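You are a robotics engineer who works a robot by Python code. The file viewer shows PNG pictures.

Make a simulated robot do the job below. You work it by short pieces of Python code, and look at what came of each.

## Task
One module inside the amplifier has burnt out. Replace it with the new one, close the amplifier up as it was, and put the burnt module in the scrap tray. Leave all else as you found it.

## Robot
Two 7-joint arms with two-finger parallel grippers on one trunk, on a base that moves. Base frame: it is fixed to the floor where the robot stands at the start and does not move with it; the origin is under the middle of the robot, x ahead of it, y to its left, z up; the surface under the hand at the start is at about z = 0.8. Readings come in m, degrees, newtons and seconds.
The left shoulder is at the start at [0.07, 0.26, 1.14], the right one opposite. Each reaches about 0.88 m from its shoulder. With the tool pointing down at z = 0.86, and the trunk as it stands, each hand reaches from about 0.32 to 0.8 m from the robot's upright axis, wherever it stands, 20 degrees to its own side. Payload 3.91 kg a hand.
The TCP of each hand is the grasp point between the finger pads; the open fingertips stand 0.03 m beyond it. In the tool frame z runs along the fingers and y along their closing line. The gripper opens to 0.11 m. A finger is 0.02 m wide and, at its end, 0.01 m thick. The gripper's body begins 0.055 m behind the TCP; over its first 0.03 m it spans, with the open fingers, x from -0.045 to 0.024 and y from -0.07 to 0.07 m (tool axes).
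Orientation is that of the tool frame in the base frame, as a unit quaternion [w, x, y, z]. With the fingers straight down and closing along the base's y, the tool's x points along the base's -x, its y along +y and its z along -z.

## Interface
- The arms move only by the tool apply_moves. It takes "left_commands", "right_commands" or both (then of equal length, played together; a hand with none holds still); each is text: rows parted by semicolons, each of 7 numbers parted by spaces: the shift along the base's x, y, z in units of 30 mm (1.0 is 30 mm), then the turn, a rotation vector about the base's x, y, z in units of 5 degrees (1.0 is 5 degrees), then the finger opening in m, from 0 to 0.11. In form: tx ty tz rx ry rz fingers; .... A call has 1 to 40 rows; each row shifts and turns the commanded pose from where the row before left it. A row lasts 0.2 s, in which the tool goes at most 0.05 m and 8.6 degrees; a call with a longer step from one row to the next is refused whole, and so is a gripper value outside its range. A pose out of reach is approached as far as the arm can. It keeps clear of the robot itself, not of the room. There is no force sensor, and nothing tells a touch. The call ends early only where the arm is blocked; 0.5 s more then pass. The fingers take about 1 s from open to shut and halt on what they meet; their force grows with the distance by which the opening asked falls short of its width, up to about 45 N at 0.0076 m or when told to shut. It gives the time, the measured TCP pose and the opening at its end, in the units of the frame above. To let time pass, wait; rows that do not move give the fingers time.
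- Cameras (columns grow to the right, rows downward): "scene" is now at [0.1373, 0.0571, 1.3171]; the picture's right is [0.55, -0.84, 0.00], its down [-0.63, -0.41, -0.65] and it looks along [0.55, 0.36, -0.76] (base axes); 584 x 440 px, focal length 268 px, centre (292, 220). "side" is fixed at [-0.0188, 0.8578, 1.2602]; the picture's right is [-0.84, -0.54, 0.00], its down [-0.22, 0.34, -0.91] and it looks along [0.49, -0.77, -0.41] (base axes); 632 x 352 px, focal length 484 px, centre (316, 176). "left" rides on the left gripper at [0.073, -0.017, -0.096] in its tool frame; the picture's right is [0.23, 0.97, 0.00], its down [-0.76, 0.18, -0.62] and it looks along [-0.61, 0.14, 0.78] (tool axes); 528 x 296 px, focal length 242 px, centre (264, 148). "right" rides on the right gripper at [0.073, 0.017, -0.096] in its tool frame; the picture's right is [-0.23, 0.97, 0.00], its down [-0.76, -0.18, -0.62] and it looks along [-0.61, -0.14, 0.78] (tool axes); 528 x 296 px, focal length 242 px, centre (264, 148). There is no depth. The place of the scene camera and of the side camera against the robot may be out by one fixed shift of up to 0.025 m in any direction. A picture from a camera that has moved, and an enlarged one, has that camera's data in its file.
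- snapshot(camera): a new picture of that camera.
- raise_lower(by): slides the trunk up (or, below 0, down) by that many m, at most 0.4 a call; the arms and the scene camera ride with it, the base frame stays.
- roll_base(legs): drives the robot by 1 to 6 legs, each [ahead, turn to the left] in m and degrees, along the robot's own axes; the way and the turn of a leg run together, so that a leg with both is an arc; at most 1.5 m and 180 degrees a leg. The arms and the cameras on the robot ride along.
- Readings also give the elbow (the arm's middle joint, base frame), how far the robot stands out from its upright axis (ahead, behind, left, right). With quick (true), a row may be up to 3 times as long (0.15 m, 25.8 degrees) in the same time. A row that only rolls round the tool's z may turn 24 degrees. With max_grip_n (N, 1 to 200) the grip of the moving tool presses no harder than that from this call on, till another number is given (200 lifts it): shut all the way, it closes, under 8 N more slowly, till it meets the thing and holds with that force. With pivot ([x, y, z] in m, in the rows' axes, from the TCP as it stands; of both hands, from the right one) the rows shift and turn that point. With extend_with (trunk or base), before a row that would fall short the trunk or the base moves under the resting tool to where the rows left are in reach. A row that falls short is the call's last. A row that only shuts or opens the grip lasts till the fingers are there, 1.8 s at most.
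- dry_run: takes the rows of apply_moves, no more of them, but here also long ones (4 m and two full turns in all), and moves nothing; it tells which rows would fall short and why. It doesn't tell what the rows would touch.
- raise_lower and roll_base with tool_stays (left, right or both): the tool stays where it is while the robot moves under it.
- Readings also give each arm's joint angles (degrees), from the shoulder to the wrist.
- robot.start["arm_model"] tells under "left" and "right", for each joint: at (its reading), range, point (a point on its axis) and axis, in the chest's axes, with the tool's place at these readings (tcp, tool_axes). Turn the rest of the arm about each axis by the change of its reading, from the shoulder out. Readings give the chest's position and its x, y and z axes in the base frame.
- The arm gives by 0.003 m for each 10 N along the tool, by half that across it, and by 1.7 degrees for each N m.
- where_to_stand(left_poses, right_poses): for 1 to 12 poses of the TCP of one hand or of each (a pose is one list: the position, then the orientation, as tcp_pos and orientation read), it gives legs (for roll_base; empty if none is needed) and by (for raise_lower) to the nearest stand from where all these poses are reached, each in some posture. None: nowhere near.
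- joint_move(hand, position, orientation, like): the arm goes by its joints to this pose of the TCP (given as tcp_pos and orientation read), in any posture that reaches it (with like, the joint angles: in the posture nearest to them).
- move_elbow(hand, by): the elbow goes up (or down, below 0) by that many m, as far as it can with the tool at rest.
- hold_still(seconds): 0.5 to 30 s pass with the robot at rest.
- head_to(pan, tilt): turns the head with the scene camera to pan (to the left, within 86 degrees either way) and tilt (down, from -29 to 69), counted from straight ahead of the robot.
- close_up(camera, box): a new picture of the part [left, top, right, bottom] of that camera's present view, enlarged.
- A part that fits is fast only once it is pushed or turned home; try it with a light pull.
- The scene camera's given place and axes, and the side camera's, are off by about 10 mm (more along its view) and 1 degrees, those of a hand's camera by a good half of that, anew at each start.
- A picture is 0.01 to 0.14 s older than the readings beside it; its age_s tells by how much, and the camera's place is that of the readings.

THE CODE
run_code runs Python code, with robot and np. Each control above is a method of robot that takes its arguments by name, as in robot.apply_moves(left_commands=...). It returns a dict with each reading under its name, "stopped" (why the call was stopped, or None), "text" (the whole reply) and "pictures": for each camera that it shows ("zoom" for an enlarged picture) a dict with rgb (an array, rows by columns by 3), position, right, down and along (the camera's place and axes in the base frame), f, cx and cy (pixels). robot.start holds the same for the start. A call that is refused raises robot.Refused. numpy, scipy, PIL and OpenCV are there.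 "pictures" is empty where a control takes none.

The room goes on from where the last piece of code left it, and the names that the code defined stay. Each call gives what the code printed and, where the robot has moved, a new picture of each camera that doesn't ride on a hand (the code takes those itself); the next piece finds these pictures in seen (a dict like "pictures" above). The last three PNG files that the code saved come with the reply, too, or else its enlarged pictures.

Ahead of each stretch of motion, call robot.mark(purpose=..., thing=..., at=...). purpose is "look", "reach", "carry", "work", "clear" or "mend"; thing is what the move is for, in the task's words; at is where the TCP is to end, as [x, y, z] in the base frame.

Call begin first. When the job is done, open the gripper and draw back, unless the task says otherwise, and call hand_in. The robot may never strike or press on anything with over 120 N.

Request:
begin()

```text
The code runs in /workdir/runs/start0.
t: 0.0
left_tcp_pos: [0.3472, 0.5325, 1.1158]
left_orientation: [0.0, 0.0, 1.0, 0.0]
left_grip_width: 0.11
left_joint angles: [1.3, 133.6, 0.0, 112.9, -71.2, 40.1, 119.3]
left_elbow: [0.0956, 0.5366, 1.4027]
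right_tcp_pos: [0.4487, 0.0873, 1.0274]
right_orientation: [-0.001, 0.0, 1.0, 0.0]
right_grip_width: 0.1101
right_joint angles: [119.7, -12.3, -99.6, 84.7, -76.4, 30.4, -171.8]
right_elbow: [0.3891, -0.1486, 1.3129]
trunk travel left (down, up): [-0.65, 0.29]
robot x, y, heading: [0.0033, 0.001, -0.1]
stands out: [0.495, 0.284, 0.614, 0.328]
chest position: [0.0003, 0.0005, 1.1412]
chest axes: [[1.0, 0.0, -0.0001], [0.0, 1.0, -0.0003], [0.0001, 0.0003, 1.0]]
head pan, tilt: [33.1, 49.2]
at 0 s; pictures: scene, side
```

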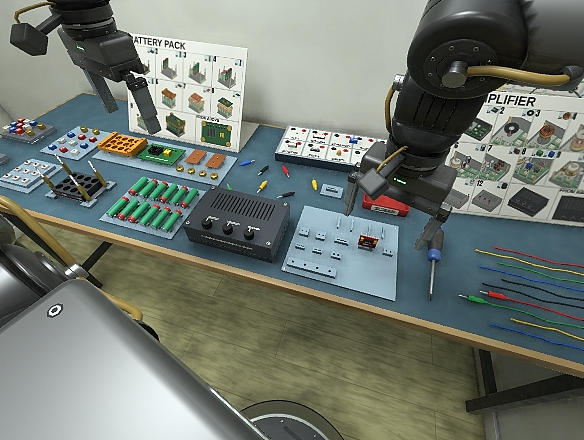

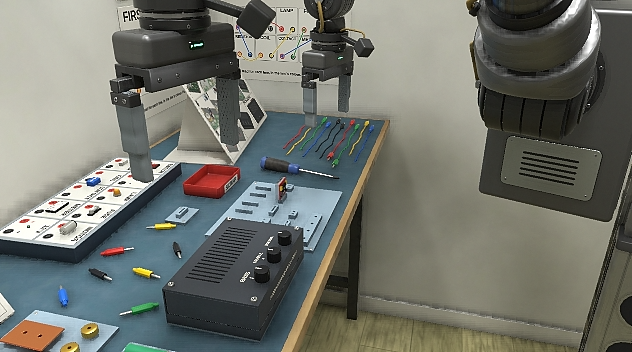

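```python
from PIL import Image
import json
def save(p,name):
    Image.fromarray(p['rgb']).save(name)
print(robot.start.keys())
for k,v in robot.start.items():
    if k not in('pictures','text'): print(k,v)
for k,p in robot.start['pictures'].items():
    print(k,{a:b for a,b in p.items() if a!='rgb'})
r=robot.close_up(camera='scene',box=[170,170,310,275]); print(r['text']); save(r['pictures']['zoom'],'a.png')
r=robot.close_up(camera='scene',box=[270,180,460,320]); save(r['pictures']['zoom'],'b.png')
r=robot.close_up(camera='scene',box=[430,80,584,240]); save(r['pictures']['zoom'],'c.png')
print(r['pictures']['zoom']['rgb'].shape)
```

```text
dict_keys(['stopped', 'text', 't', 'left_tcp_pos', 'left_orientation', 'left_grip_width', 'left_joint angles', 'left_elbow', 'right_tcp_pos', 'right_orientation', 'right_grip_width', 'right_joint angles', 'right_elbow', 'trunk travel left (down, up)', 'robot x, y, heading', 'stands out', 'chest position', 'chest axes', 'head pan, tilt', 'pictures', 'arm_model'])
stopped None
t 0.0
left_tcp_pos [0.3472, 0.5325, 1.1158]
left_orientation [0.0, 0.0, 1.0, 0.0]
left_grip_width 0.11
left_joint angles [1.3, 133.6, 0.0, 112.9, -71.2, 40.1, 119.3]
left_elbow [0.0956, 0.5366, 1.4027]
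right_tcp_pos [0.4487, 0.0873, 1.0274]
right_orientation [-0.001, 0.0, 1.0, 0.0]
right_grip_width 0.1101
right_joint angles [119.7, -12.3, -99.6, 84.7, -76.4, 30.4, -171.8]
right_elbow [0.3891, -0.1486, 1.3129]
trunk travel left (down, up) [-0.65, 0.29]
robot x, y, heading [0.0033, 0.001, -0.1]
stands out [0.495, 0.284, 0.614, 0.328]
chest position [0.0003, 0.0005, 1.1412]
chest axes [[1.0, 0.0, -0.0001], [0.0, 1.0, -0.0003], [0.0001, 0.0003, 1.0]]
head pan, tilt [33.1, 49.2]
arm_model {'left': {'at': [1.33, 133.61, -0.02, 112.86, -71.17, 40.13, 119.25], 'range': [[-66.0, 170.0], [-23.0, 147.0], [-147.0, 147.0], [2.0, 144.0], [-84.0, 84.0], [-115.0, 115.0], [-172.0, 172.0]], 'point': [[0.0698, 0.1875, 0.0001], [0.0698, 0.2598, 0.0002], [0.068, 0.342, 0.0785], [0.0947, 0.5337, 0.2619], [0.3216, 0.4892, 0.2246], [0.346, 0.5328, 0.1654], [0.346, 0.5328, 0.1104]], 'axis': [[0.0, -1.0, -0.0003], [0.9997, 0.0, 0.0234], [0.0161, -0.7238, -0.6898], [0.0166, 0.69, -0.7236], [-0.3736, -0.6671, -0.6446], [-0.8725, 0.4886, 0.0], [-0.0001, -0.0001, 1.0]], 'slides': [False, False, False, False, False, False, False], 'tcp': [0.346, 0.5328, -0.0246], 'tool_axes': [[-1.0, 0.0, -0.0001], [0.0, 1.0, 0.0001], [0.0001, 0.0001, -1.0]]}, 'right': {'at': [119.74, -12.3, -99.57, 84.68, -76.42, 30.37, -171.83], 'range': [[-66.0, 170.0], [-23.0, 147.0], [-147.0, 147.0], [2.0, 144.0], [-84.0, 84.0], [-115.0, 115.0], [-172.0, 172.0]], 'point': [[0.0698, -0.1881, 0.0], [0.0698, -0.2605, 0.0], [0.1662, -0.2363, 0.055], [0.3878, -0.1501, 0.1758], [0.4094, 0.081, 0.1445], [0.4482, 0.0866, 0.0776], [0.4482, 0.0866, 0.0226]], 'axis': [[0.0, -1.0, -0.0003], [0.4961, 0.0002, -0.8682], [0.8483, 0.2128, 0.4848], [-0.52, 0.1621, 0.8387], [0.8539, 0.1226, 0.5057], [-0.1423, 0.9898, 0.0004], [0.0002, 0.0005, -1.0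]], 'slides': [False, False, False, False, False, False, False], 'tcp': [0.4483, 0.0867, -0.1124], 'tool_axes': [[-1.0, -0.0002, -0.0002], [-0.0002, 1.0, 0.0005], [0.0002, 0.0005, -1.0]]}}
scene {'position': array([0.1373, 0.0571, 1.3171]), 'right': array([ 5.456e-01, -8.381e-01,  2.000e-04]), 'down': array([-0.6347, -0.4133, -0.653 ]), 'along': array([ 0.5473,  0.3561, -0.7574]), 'f': 268.1, 'cx': 292.0, 'cy': 220.0, 'age_s': 0.022}
right {'position': array([0.375 , 0.1038, 1.1234]), 'right': array([2.280e-01, 9.737e-01, 9.000e-04]), 'down': array([ 0.7616, -0.1788,  0.6228]), 'along': array([ 0.6067, -0.1414, -0.7823]), 'f': 242.2, 'cx': 264.0, 'cy': 148.0, 'age_s': 0.041}
left {'position': array([0.2742, 0.5167, 1.2099]), 'right': array([-2.277e-01,  9.737e-01,  7.000e-04]), 'down': array([0.7621, 0.1778, 0.6225]), 'along': array([ 0.6061,  0.1422, -0.7826]), 'f': 242.2, 'cx': 264.0, 'cy': 148.0, 'age_s': 0.026}
side {'position': array([-0.0188,  0.8578,  1.2602]), 'right': array([-0.8413, -0.5406,  0.    ]), 'down': array([-0.2205,  0.3432, -0.913 ]), 'along': array([ 0.4936, -0.7681, -0.4079]), 'f': 483.6, 'cx': 316.0, 'cy': 176.0, 'age_s': 0.028}
4.17 times; it has an f, cx and cy of its own
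(440, 584, 3)
at 0 s; pictures: a.png, b.png, c.png
```

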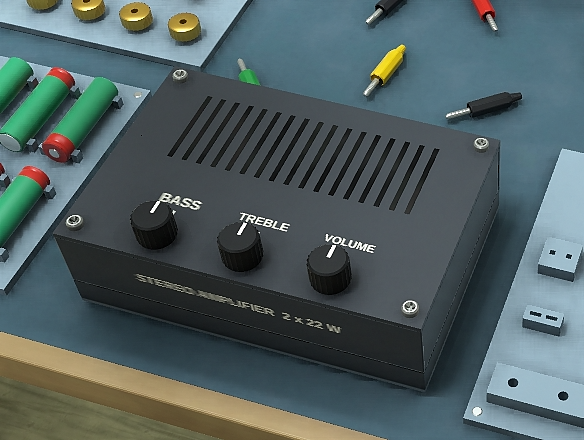

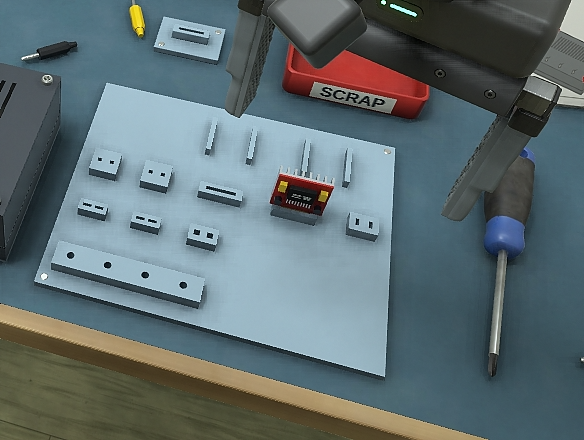

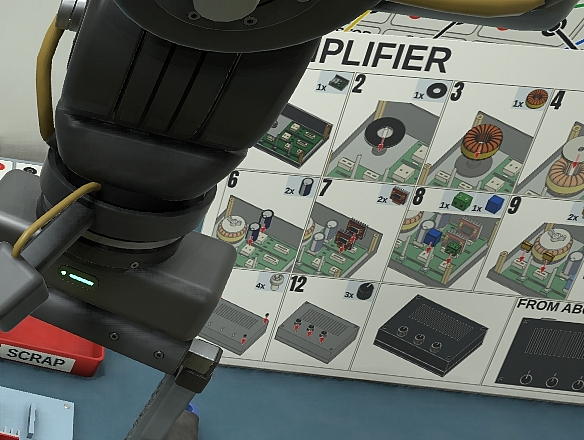

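```python
r=robot.close_up(camera='scene',box=[440,150,540,225]); save(r['pictures']['zoom'],'a.png')
r=robot.snapshot(camera='right'); save(r['pictures']['right'],'b.png'); print(r['pictures'].keys())
r=robot.snapshot(camera='left'); save(r['pictures']['left'],'c.png')
```

```text
dict_keys(['right'])
at 0 s; pictures: a.png, b.png, c.png
```

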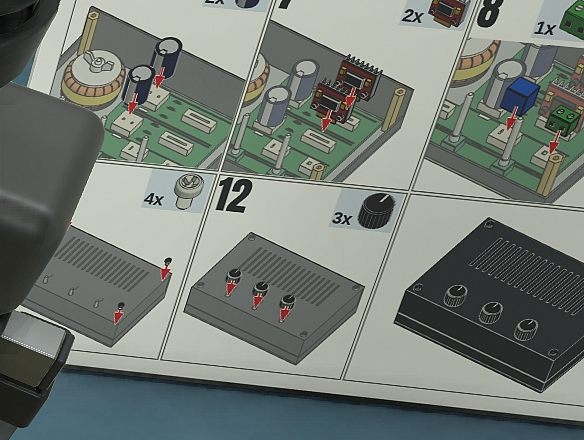

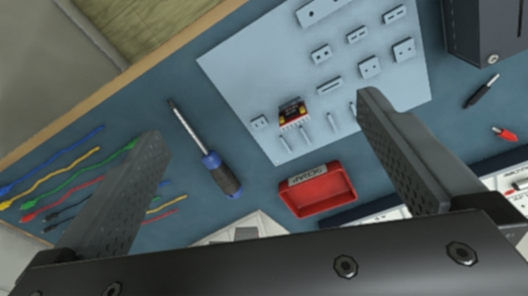

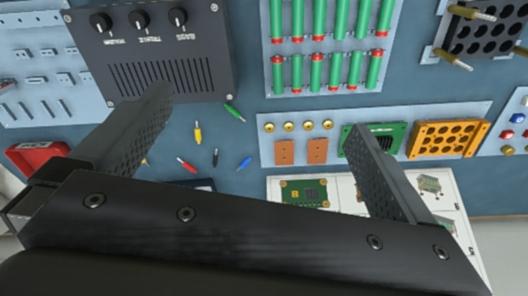

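```python
def zoom(cam,box,name=None):
    r=robot.close_up(camera=cam,box=list(box)); p=r['pictures']['zoom']
    if name: save(p,name)
    return p
def snap(cam,name=None):
    p=robot.snapshot(camera=cam)['pictures'][cam]
    if name: save(p,name)
    return p
def ray(p,u,v):
    d=np.array(p['along'])+(u-p['cx'])/p['f']*np.array(p['right'])+(v-p['cy'])/p['f']*np.array(p['down'])
    return np.array(p['position']),d/np.linalg.norm(d)
def onz(p,u,v,z):
    o,d=ray(p,u,v); return o+d*(z-o[2])/d[2]
def proj(p,X):
    d=np.array(X)-p['position']; z=d@p['along']
    return np.array([p['cx']+p['f']*(d@p['right'])/z,p['cy']+p['f']*(d@p['down'])/z])
def tri(*obs):
    A=np.zeros((3,3));b=np.zeros(3);R=[]
    for p,u,v in obs:
        o,d=ray(p,u,v);M=np.eye(3)-np.outer(d,d);A+=M;b+=M@o;R.append((o,M))
    X=np.linalg.solve(A,b)
    return X,[round(float(np.linalg.norm(M@(X-o))),4) for o,M in R]
np.set_printoptions(precision=4,suppress=True)
s1=zoom('side',[150,205,320,350],'a.png')
s2=zoom('side',[200,150,350,260],'b.png')
s3=zoom('scene',[484,90,584,165],'c.png')
print(s1['rgb'].shape,s2['rgb'].shape)
```

```text
(352, 632, 3) (352, 632, 3)
at 0 s; pictures: a.png, b.png, c.png
```

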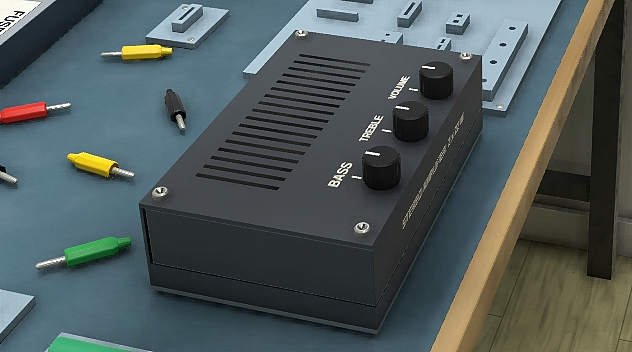

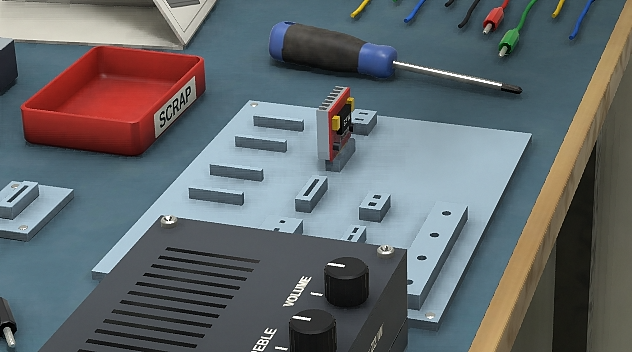

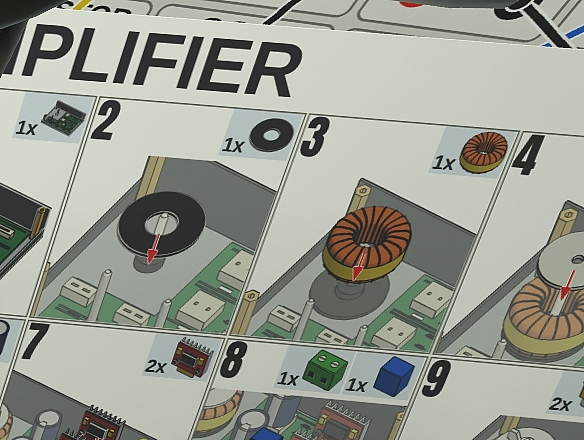

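```python
z1=zoom('scene',[225,200,300,265],'a.png')
z2=zoom('side',[225,250,330,310],'b.png')
z3=zoom('side',[250,150,355,209],'c.png')
```

```text
at 0 s; pictures: a.png, b.png, c.png
```

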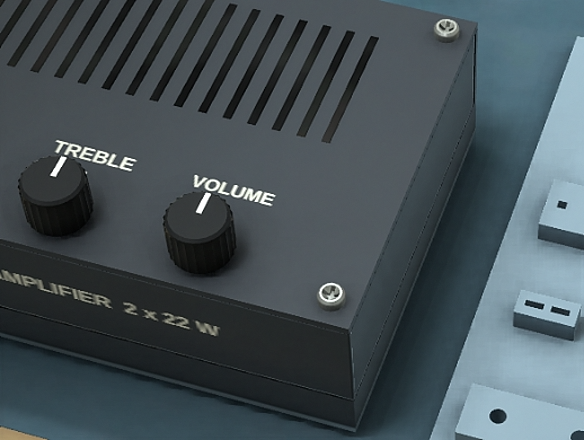

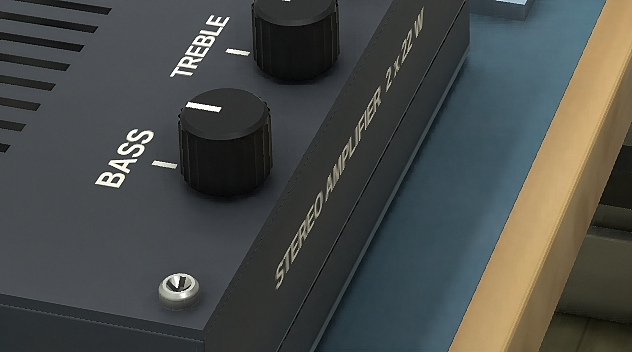

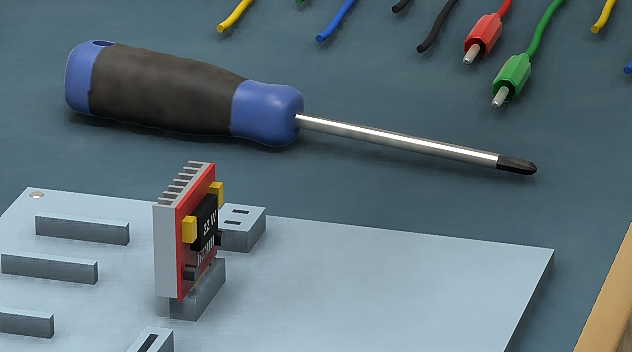

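```python
A=zoom('scene',[170,170,310,275]); B=zoom('scene',[270,180,460,320])
pts={'BL':((180,75),(160,191)),'BR':((481,143),(301,33)),'FL':((74,220),(362,227)),'FR':((409,306),(465,56)),
'bass':((153,215),(381,154)),'treble':((240,237),(411,109)),'vol':((330,261),(436,69))}
for k,(a,b) in pts.items(): print(k,tri((A,*a),(s1,*b)))
pts={'tip':((492,378),(522,91)),'shaft':((501,254),(396,63)),'hole4':((183,285),(449,212)),'hole3':((145,274),(441,233)),'hole2':((108,265),(432,258)),
'matFR':((385,375),(531,134)),'matBR':((395,147),(250,100)),'matFL':((34,282),(438,322)),'matBL':((106,84),(91,272))}
for k,(a,b) in pts.items(): print(k,tri((B,*a),(s2,*b)))
L0=snap('left');R0=snap('right')
zl=zoom('left',[40,0,260,124],'a.png'); zr=zoom('right',[150,0,450,170],'b.png')
```

```text
BL (array([0.4519, 0.5025, 0.8512]), [0.0028, 0.0028])
BR (array([0.5088, 0.3184, 0.8492]), [0.0005, 0.0005])
FL (array([0.3335, 0.4669, 0.853 ]), [0.0037, 0.0037])
FR (array([0.3905, 0.2833, 0.8506]), [0.0011, 0.0011])
bass (array([0.3537, 0.4229, 0.8667]), [0.0028, 0.0028])
treble (array([0.3682, 0.3749, 0.866 ]), [0.0025, 0.0025])
vol (array([0.3832, 0.327 , 0.8648]), [0.0014, 0.0014])
tip (array([ 0.4973, -0.0547,  0.7835]), [0.0043, 0.0043])
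shaft (array([ 0.5962, -0.0333,  0.7903]), [0.0046, 0.0046])
hole4 (array([0.4335, 0.1513, 0.7982]), [0.0004, 0.0004])
hole3 (array([0.4238, 0.1776, 0.7999]), [0.0011, 0.0011])
hole2 (array([0.4146, 0.2035, 0.7993]), [0.0025, 0.0025])
matFR (array([0.4562, 0.0069, 0.7854]), [0.0022, 0.0022])
matBR (array([0.659 , 0.0671, 0.7835]), [0.003, 0.003])
matFL (array([0.3813, 0.2452, 0.7881]), [0.0003, 0.0003])
matBL (array([0.5849, 0.3072, 0.7847]), [0.0006, 0.0006])
at 0 s; pictures: a.png, b.png
```

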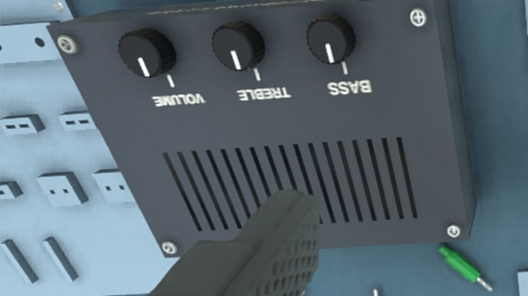

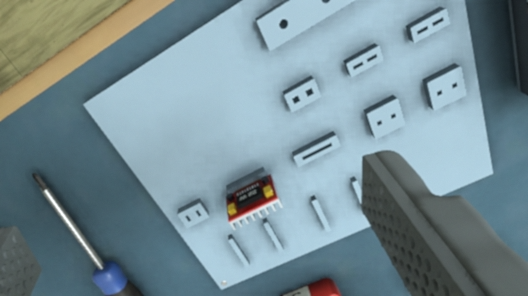

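```python
import time, cv2
SZ={'scene':(584,440),'side':(632,352),'left':(528,296),'right':(528,296)}
def mosaic(cam,k=4,region=None):
    W,H=SZ[cam]; base=snap(cam)
    big=cv2.resize(base['rgb'],(W*k,H*k),interpolation=cv2.INTER_CUBIC)
    w,h=W/k,H/k
    if region is None: region=(0,0,W,H)
    nx=int(np.ceil((region[2]-region[0])/w-1e-6)); ny=int(np.ceil((region[3]-region[1])/h-1e-6))
    for i in range(nx):
        for j in range(ny):
            x0=min(region[0]+i*w,W-w); y0=min(region[1]+j*h,H-h)
            z=zoom(cam,[x0,y0,x0+w,y0+h])
            s=base['f']*k/z['f']
            # continuous pixel coords: u_big = k*cx + s*(u_z - cx_z)
            M=np.array([[s,0,k*base['cx']-s*z['cx']+0.5*s-0.5],[0,s,k*base['cy']-s*z['cy']+0.5*s-0.5]])
            wz=cv2.warpAffine(z['rgb'],M,(W*k,H*k),flags=cv2.INTER_LINEAR,borderMode=cv2.BORDER_REPLICATE)
            m=cv2.warpAffine(np.ones((H,W),np.uint8),M,(W*k,H*k),flags=cv2.INTER_NEAREST)
            big[m>0]=wz[m>0]
    p=dict(base); p['rgb']=big; p['f']=base['f']*k; p['cx']=base['cx']*k; p['cy']=base['cy']*k; p['cam']=cam; p['k']=k
    return p
t=time.time()
z=zoom('scene',[146,110,292,220]); print({a:b for a,b in z.items() if a!='rgb'},time.time()-t)
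Msc=mosaic('scene',4,(0,110,584,330)); print(time.time()-t)
ev=np.array([0.955,0.2955,0]);ev/=np.linalg.norm(ev); eu=np.array([ev[1],-ev[0],0]); ez=np.array([0,0,1.])
def ortho(p,z,u0,u1,v0,v1,res=0.001,grid=0.05):
    us=np.arange(u0,u1,res)+res/2; vs=np.arange(v1,v0,-res)-res/2
    U,V=np.meshgrid(us,vs); X=U[...,None]*eu+V[...,None]*ev+z*ez
    d=X-p['position']; zz=d@p['along']
    mx=(p['cx']+p['f']*(d@p['right'])/zz-0.5).astype(np.float32); my=(p['cy']+p['f']*(d@p['down'])/zz-0.5).astype(np.float32)
    im=cv2.remap(p['rgb'],mx,my,cv2.INTER_CUBIC)
    if grid:
        for u in np.arange(np.ceil(u0/grid)*grid,u1,grid):
            x=int(round((u-u0)/res)); cv2.line(im,(x,0),(x,8),(255,255,0),1); cv2.putText(im,'%.3g'%round(u,4),(x-14,20),0,0.35,(255,255,0),1)
        for v in np.arange(np.ceil(v0/grid)*grid,v1,grid):
            y=int(round((v1-v)/res)); cv2.line(im,(0,y),(8,y),(255,255,0),1); cv2.putText(im,'%.3g'%round(v,4),(10,y+4),0,0.35,(255,255,0),1)
    return im
Image.fromarray(ortho(Msc,0.786,-0.55,0.45,0.38,0.9,0.0008)).save('a.png')
```

```text
{'position': array([0.1373, 0.0571, 1.3171]), 'right': array([ 0.5456, -0.8381,  0.0002]), 'down': array([-0.6347, -0.4133, -0.653 ]), 'along': array([ 0.5473,  0.3561, -0.7574]), 'f': 1072.5, 'cx': 584.0, 'cy': 440.0, 'age_s': 0.022} 0.4211769104003906
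3.771052122116089
at 0 s; pictures: a.png
```

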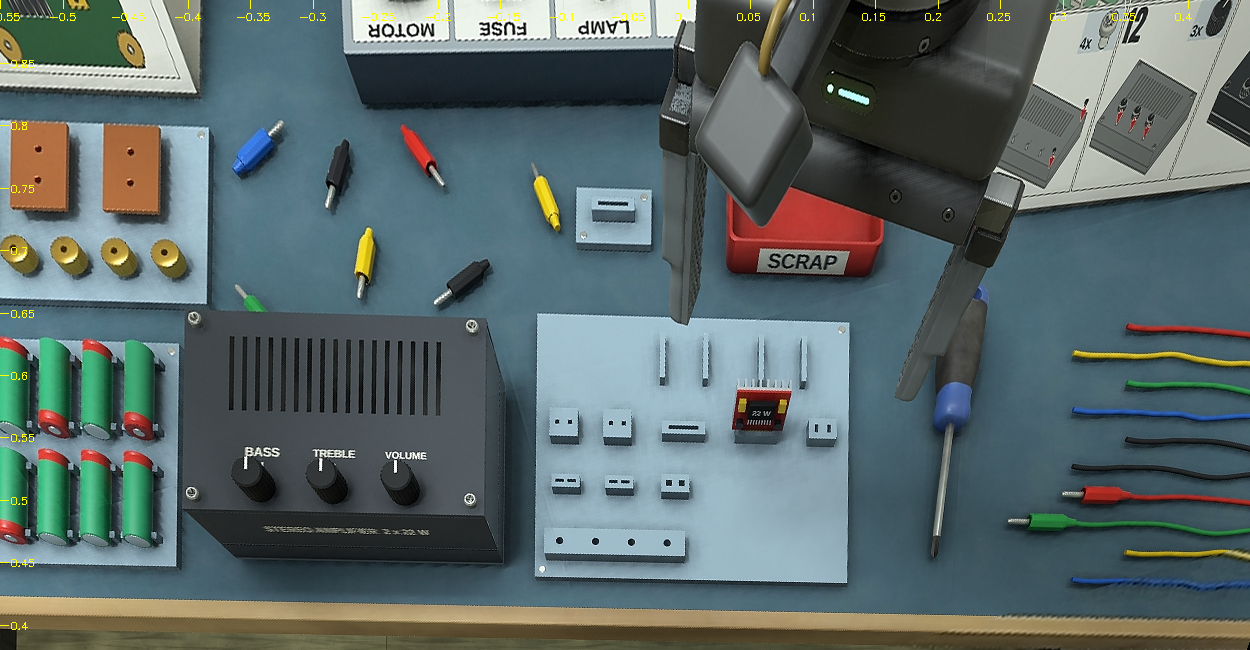

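```python
from scipy.spatial.transform import Rotation as Rot
from scipy.optimize import least_squares
import pickle
AM=robot.start['arm_model']
def q2R(q): return Rot.from_quat([q[1],q[2],q[3],q[0]]).as_matrix()
def R2q(R):
    q=Rot.from_matrix(R).as_quat(); return [float(q[3]),float(q[0]),float(q[1]),float(q[2])]
def fk(hand,q,full=False):
    m=AM[hand]; R=np.eye(3); t=np.zeros(3); P=[]
    for i in range(7):
        a=np.array(m['axis'][i]); a/=np.linalg.norm(a); p=np.array(m['point'][i])
        P.append(R@p+t)
        Ri=Rot.from_rotvec(a*np.radians(q[i]-m['at'][i])).as_matrix()
        t=R@(p-Ri@p)+t; R=R@Ri
    out=(R@np.array(m['tcp'])+t, R@np.array(m['tool_axes']).T)
    return out+(P,) if full else out
ST=dict(robot.start)
def upd(r):
    for k,v in r.items():
        if k not in('pictures',): ST[k]=v
    return r
def pose(h): return np.array(ST[h+'_tcp_pos']),q2R(ST[h+'_orientation'])
def chest(): return np.array(ST['chest position']),np.array(ST['chest axes']).T
def ik(hand,p,R,q0,ch=None,w=0.002):
    cp,cR=ch if ch is not None else chest()
    pc=cR.T@(np.array(p)-cp); Rc=cR.T@R
    rg=np.array(AM[hand]['range']); q0=np.clip(q0,rg[:,0]+.5,rg[:,1]-.5)
    def f(q):
        a,B=fk(hand,q); return np.r_[(a-pc)*10,Rot.from_matrix(B@Rc.T).as_rotvec(),w*np.radians(q-q0)]
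    s=least_squares(f,q0,bounds=(rg[:,0],rg[:,1]))
    return s.x,np.linalg.norm(s.fun[:3])/10,np.degrees(np.linalg.norm(s.fun[3:6]))
for h in('left','right'):
    a,B,P=fk(h,ST[h+'_joint angles'],True); print(a,B,np.linalg.norm(P[3]-P[1]),np.linalg.norm(P[5]-P[3]),np.linalg.norm(a-P[5]))
VIEWS={}
def keep(name,p):
    p=dict(p); p['state']={k:v for k,v in ST.items() if k not in('text','arm_model','pictures')}; VIEWS[name]=p; return p
keep('sc0',mosaic('scene',4)); keep('si0',mosaic('side',4)); keep('L0',mosaic('left',4)); keep('R0',mosaic('right',4))
Image.fromarray(VIEWS['L0']['rgb']).resize((1584,888)).save('a.png');Image.fromarray(VIEWS['R0']['rgb']).resize((1584,888)).save('b.png')
Image.fromarray(VIEWS['si0']['rgb'][:1408,:1700]).save('c.png')
r=robot.snapshot(camera='left'); print(r.keys())
```

```text
[ 0.3459  0.5327 -0.0248] [[-1.     -0.0005 -0.0007]
 [-0.0005  1.      0.0006]
 [ 0.0007  0.0006 -1.    ]] 0.3796420806286478 0.2691596620577907 0.18999999999999984
[ 0.4481  0.0866 -0.1128] [[-1.      0.0001 -0.001 ]
 [ 0.0001  1.      0.0001]
 [ 0.001   0.0001 -1.    ]] 0.3797601906673445 0.2633068653656348 0.19000005263612
dict_keys(['stopped', 'text', 'taken', 'pictures'])
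at 0 s; pictures: a.png, b.png, c.png
```

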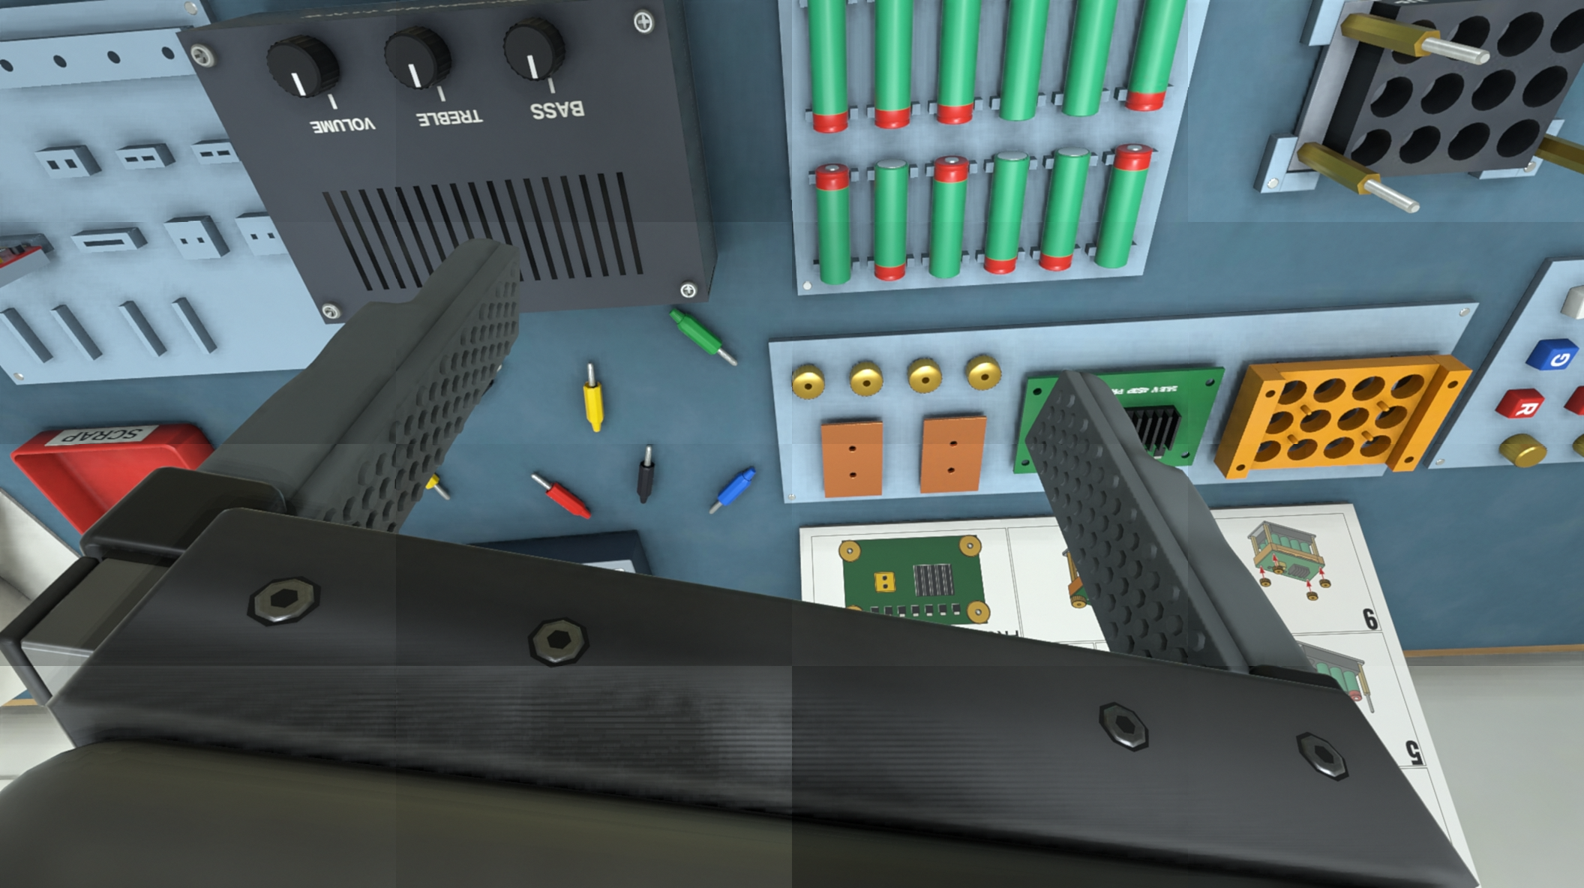

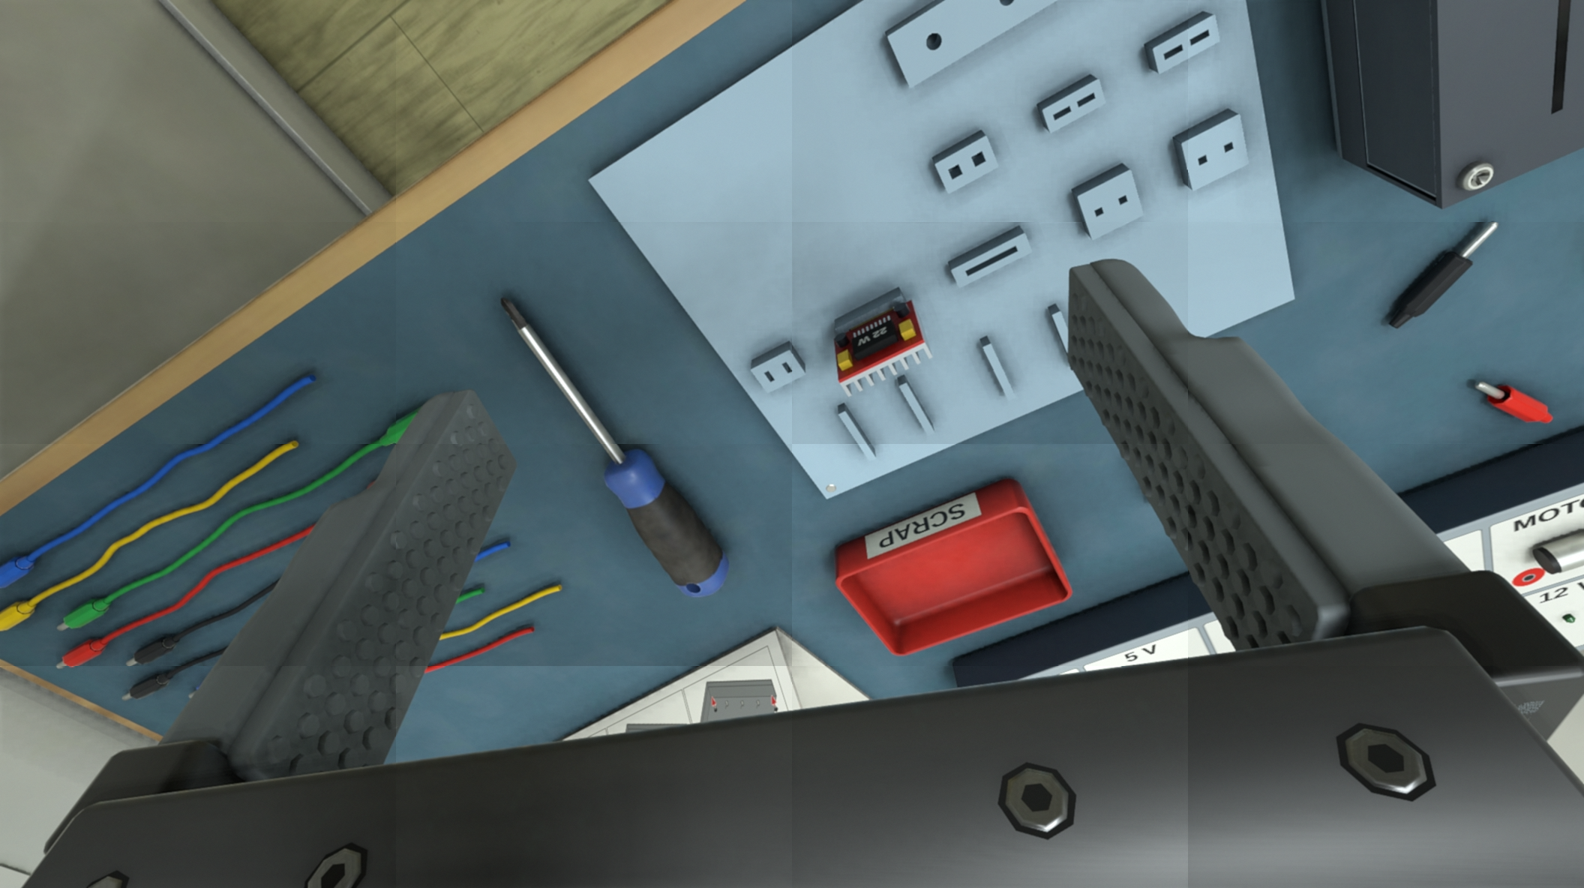

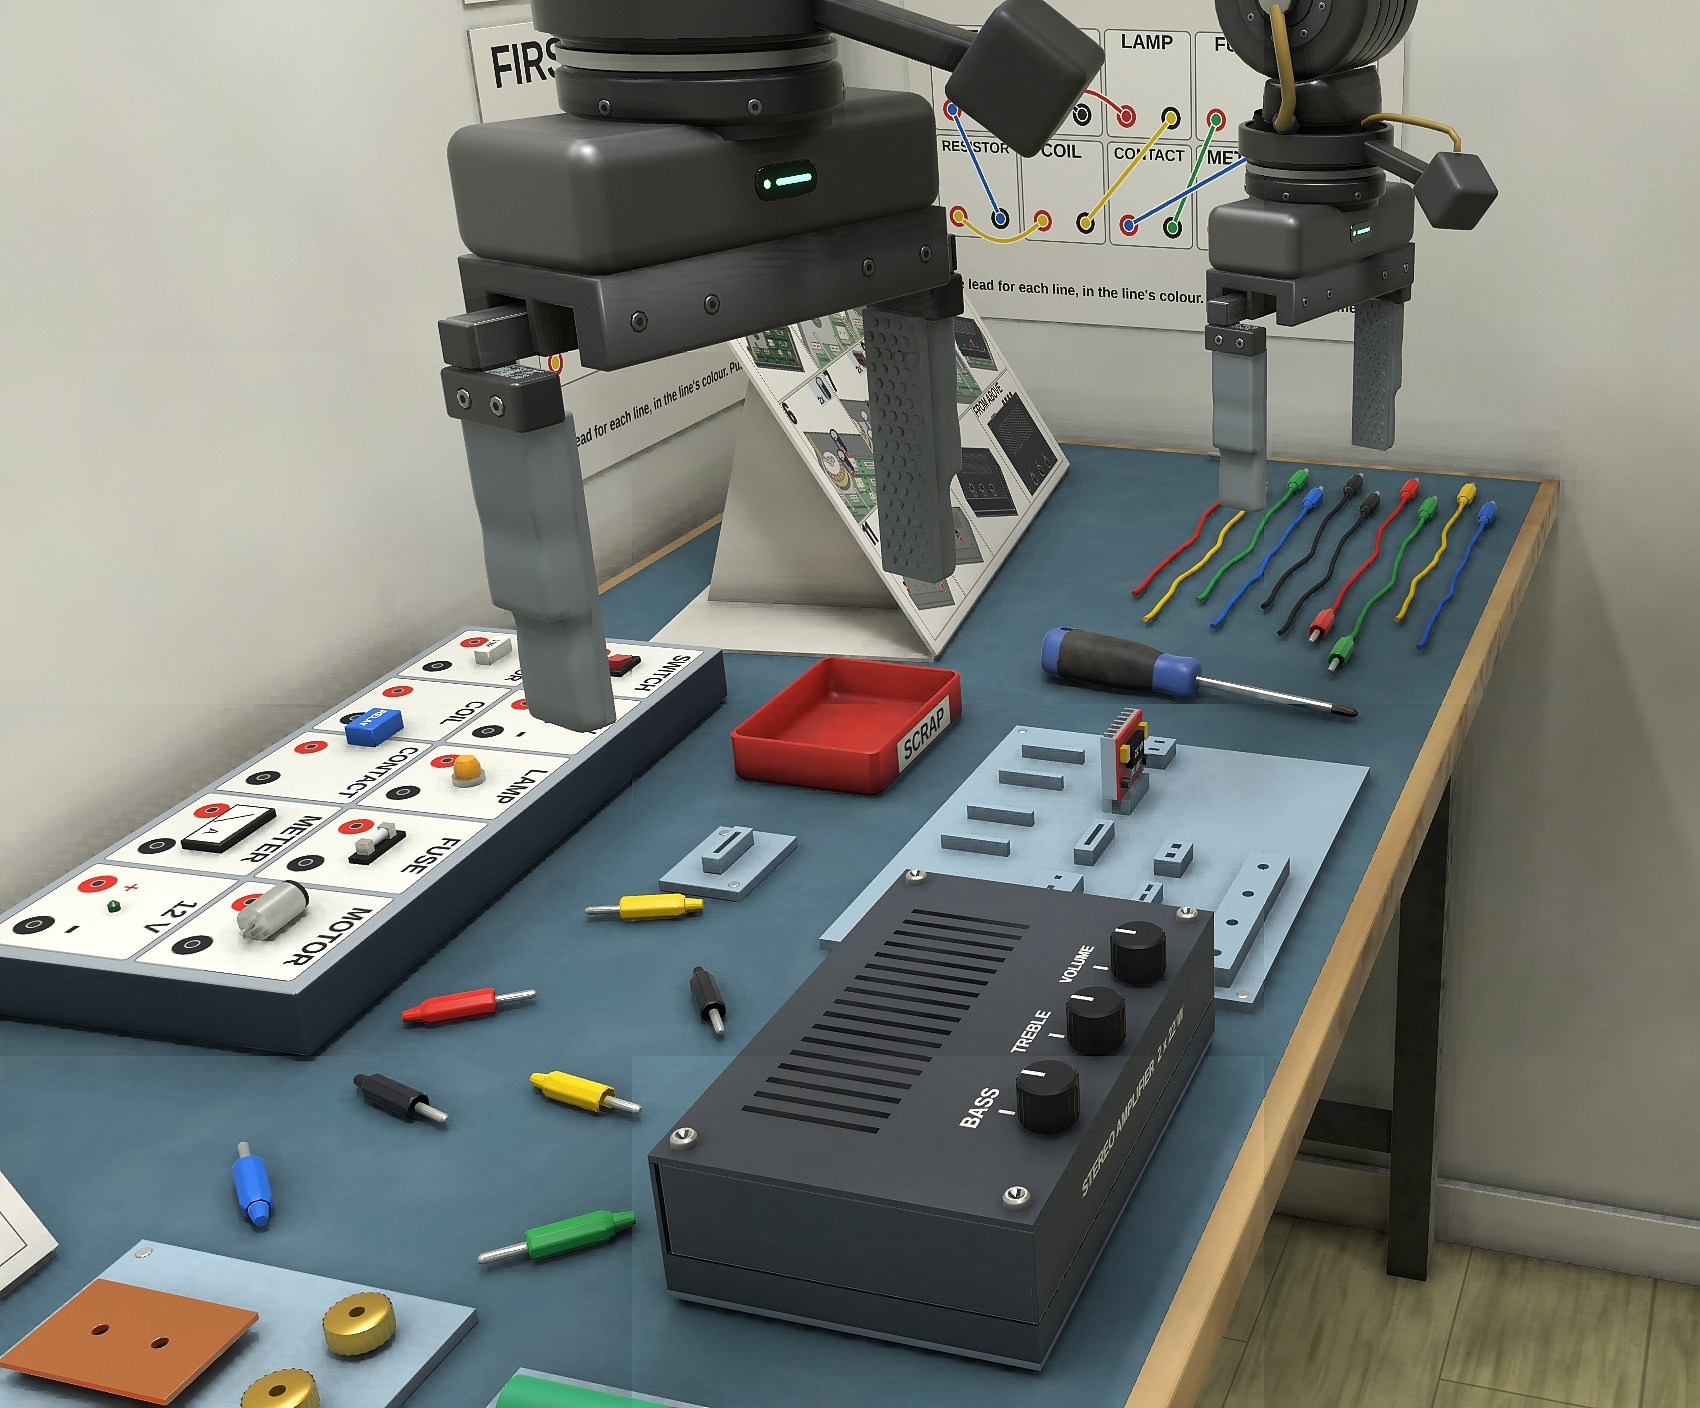

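```python
im=VIEWS['sc0']['rgb']
Image.fromarray(im[200:1200,200:1300]).save('a.png')
Image.fromarray(im[500:1300,1050:1950]).save('b.png')
```

```text
at 0 s; pictures: a.png, b.png
```

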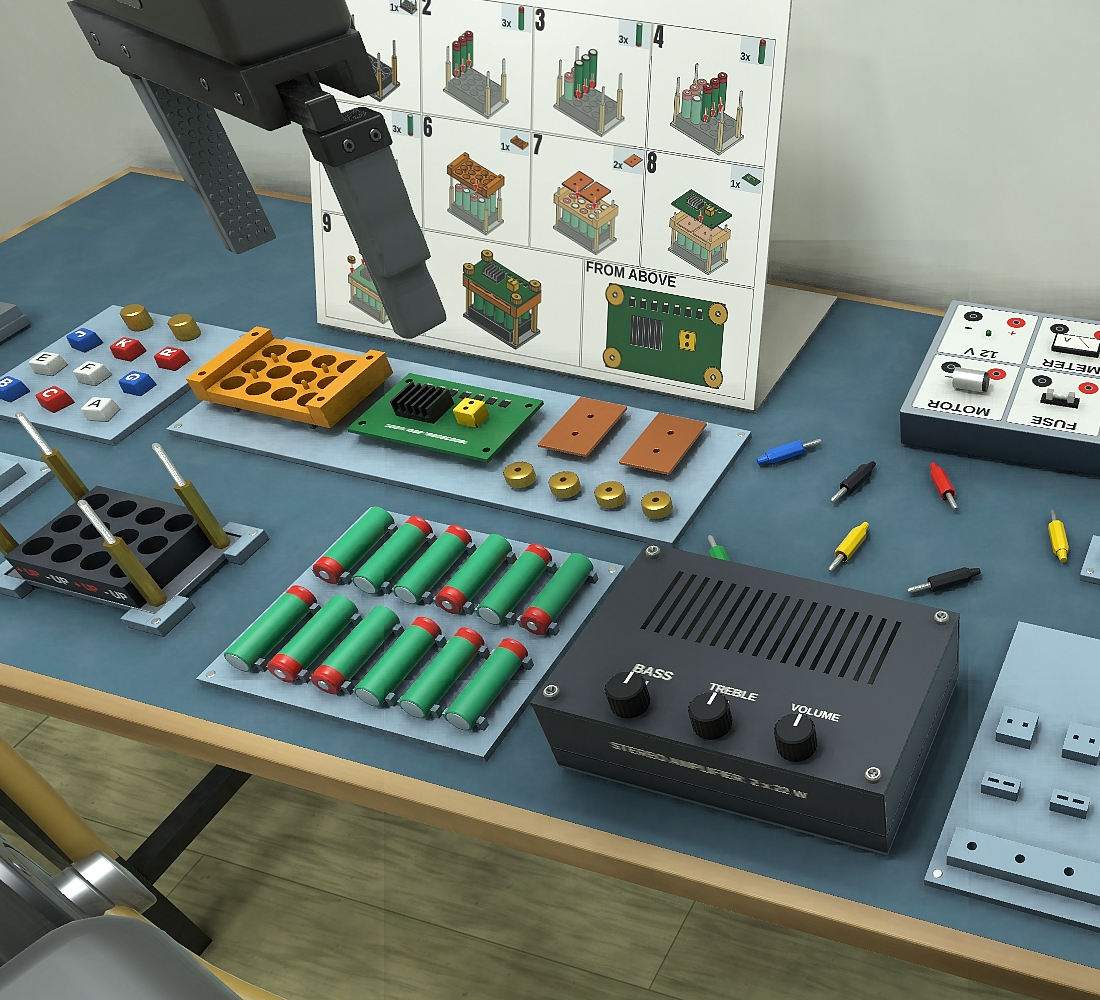

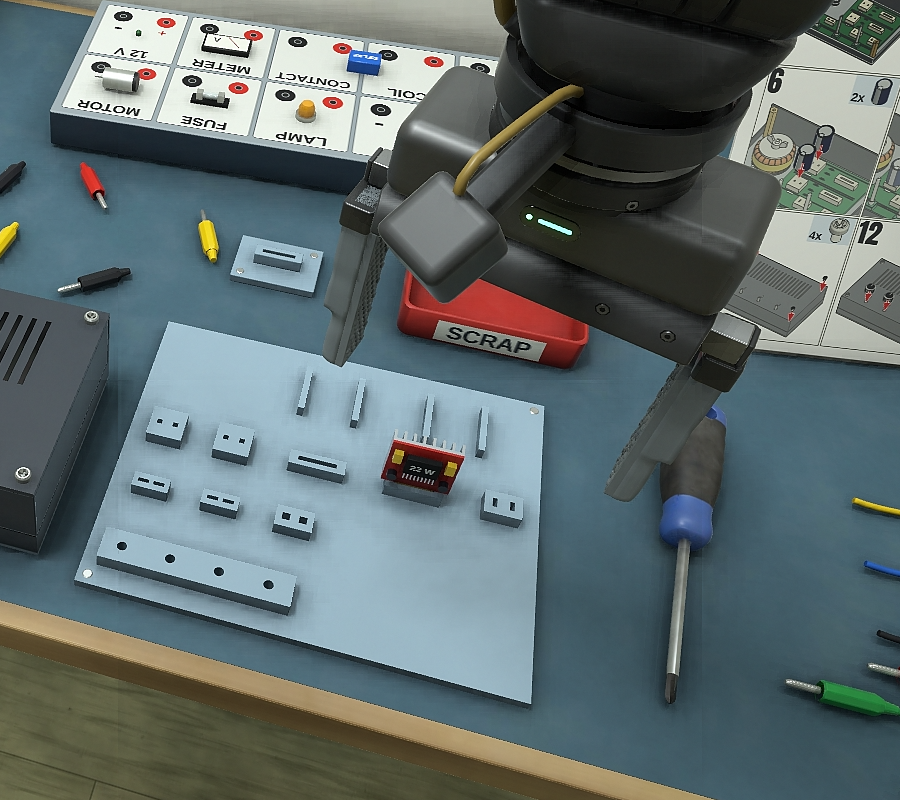

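```python
OBS={}
def add(view,d,s=1.0,o=(0,0)):
    OBS.setdefault(view,{}).update({k:np.array(v,float)*s+np.array(o)+0.5*s for k,v in d.items()})
add('L0',dict(sFR=(201,56),sFL=(644,21),sBR=(331,311),sBL=(688,290),mV=(333,101),mT=(441,93),mB=(552,85),h1=(168,53),h2=(114,57),h3=(60,61),h4=(6,65),
 rFL=(190,8),rBR=(18,376),rBat=(807,286),rP2=(791,497),rP2b=(1464,311),c1=(852,448),c2=(853,475),c3=(953,443),c4=(951,470),n1=(808,383),n2=(866,379),n3=(925,376),n4=(983,373),
 L_x1=(284,600),L_x2=(558,641),L_x3=(1124,726),L_x4=(1323,756),q1=(55,163),q2=(70,162),p3=(186,241),p4=(201,240),p1=(257,236),p2=(271,235)),4/3)
add('R0',dict(kFR=(589,180),kBR=(829,498),kBL=(1294,298),rBR=(831,487),h4=(934,41),q1=(955,171),q2=(978,159),p3=(1099,211),p4=(1123,200),p1=(1203,160),p2=(1228,147),sBR=(1477,177),
 R_x3=(1037,799),R_x4=(1385,761),R_x2=(337,871)),4/3)
add('si0',dict(sBR=(916,875),sFR=(1187,912),sBL=(683,1135),sFL=(1016,1194),mV=(1101,968),mT=(1057,1035),mB=(1006,1112),h4=(1263,867),h3=(1248,894),h2=(1232,922),
 kFR=(1369,767),kBR=(1016,726),kBL=(820,939),rBR=(1022,731),rFL=(1242,994),rP2=(143,1252),c2=(100,1330),c1=(159,1343),n1=(357,1312),n2=(277,1391),
 L_x4=(639,321),L_x3=(711,304),L_x2=(868,267),L_x1=(925,253),R_x4=(1305,302),R_x3=(1329,294),R_x2=(1384,275),R_x1=(1406,268),q1=(1177,848),q2=(1173,857)))
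add('sc0',dict(sBL=(652,550),sBR=(941,616),sFL=(551,690),sFR=(872,772),h1=(972,846),h2=(1020,858),rFL=(937,873),rBat=(612,571),rP2=(741,434),rP2b=(179,426),c1=(657,452),c2=(672,434),c3=(574,433),c4=(591,416),
 n1=(657,500),n2=(610,490),n3=(565,480),n4=(519,470),L_x4=(96,38),L_x3=(125,52),L_x2=(206,84),L_x1=(239,98)),1,(200,200))
add('sc0',dict(h3=(219,571),h4=(268,584),kBL=(168,322),kBR=(544,406),kFR=(532,701),rBR=(534,410),p2=(160,421),p1=(174,424),p4=(227,437),p3=(241,440),q2=(286,517),q1=(302,520),R_x2=(603,308),R_x1=(667,336)),1,(1050,500))
def refine(view,name,r=None):
    p=VIEWS[view]; g=cv2.cvtColor(p['rgb'],cv2.COLOR_RGB2GRAY).astype(np.float32); c=OBS[view][name].copy()
    kind=name[0]
    if kind in 'hcnpq' or kind in 'm':
        r=r or {'h':14,'c':10,'n':8,'p':7,'q':8,'m':16}[kind]
        for it in range(2):
            x0,y0=int(c[0])-r,int(c[1])-r
            if x0<0 or y0<0 or x0+2*r+1>g.shape[1] or y0+2*r+1>g.shape[0]: return
            P=g[y0:y0+2*r+1,x0:x0+2*r+1]; P=P if kind=='m' else -P
            core=P[r-3:r+4,r-3:r+4]; hi=core.max(); bg=np.percentile(P,35); th=(hi+bg)/2
            n,lab=cv2.connectedComponents((P>th).astype(np.uint8)); iy,ix=np.unravel_index(core.argmax(),core.shape); l=lab[r-3+iy,r-3+ix]
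            m=cv2.dilate((lab==l).astype(np.uint8),np.ones((3,3)))
            w=np.clip((P-bg)/(hi-bg)*2-0.5,0,1)*m
            yy,xx=np.mgrid[:2*r+1,:2*r+1]; c=np.array([x0+(w*xx).sum()/w.sum()+.5,y0+(w*yy).sum()/w.sum()+.5])
        if np.linalg.norm(c-OBS[view][name])<5: OBS[view][name]=c
def sheet(items,name,r=24,s=4,cols=8):
    T=[]
    for view,k,c in items:
        im=VIEWS[view]['rgb'] if isinstance(view,str) else view['rgb']
        M=np.array([[s,0,(r-c[0]+0.5)*s-0.5],[0,s,(r-c[1]+0.5)*s-0.5]])
        t=cv2.warpAffine(im,M,(2*r*s,2*r*s),flags=cv2.INTER_CUBIC); m=r*s
        for a,b in(((m-10,m),(m-3,m)),((m+3,m),(m+10,m)),((m,m-10),(m,m-3)),((m,m+3),(m,m+10))): cv2.line(t,a,b,(255,0,255),1)
        cv2.putText(t,(view if isinstance(view,str) else '')+' '+k,(2,12),0,0.45,(255,255,0),1); T.append(t)
    while len(T)%cols: T.append(np.zeros_like(T[0]))
    Image.fromarray(np.vstack([np.hstack(T[i:i+cols]) for i in range(0,len(T),cols)])).save(name)
for v in OBS:
    for k in OBS[v]: refine(v,k)
sheet([(v,k,c) for v in('L0','R0') for k,c in OBS[v].items()],'a.png',20,4,10)
sheet([(v,k,c) for v in('si0','sc0') for k,c in OBS[v].items()],'b.png',20,4,10)
```

```text
at 0 s; pictures: a.png, b.png
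```

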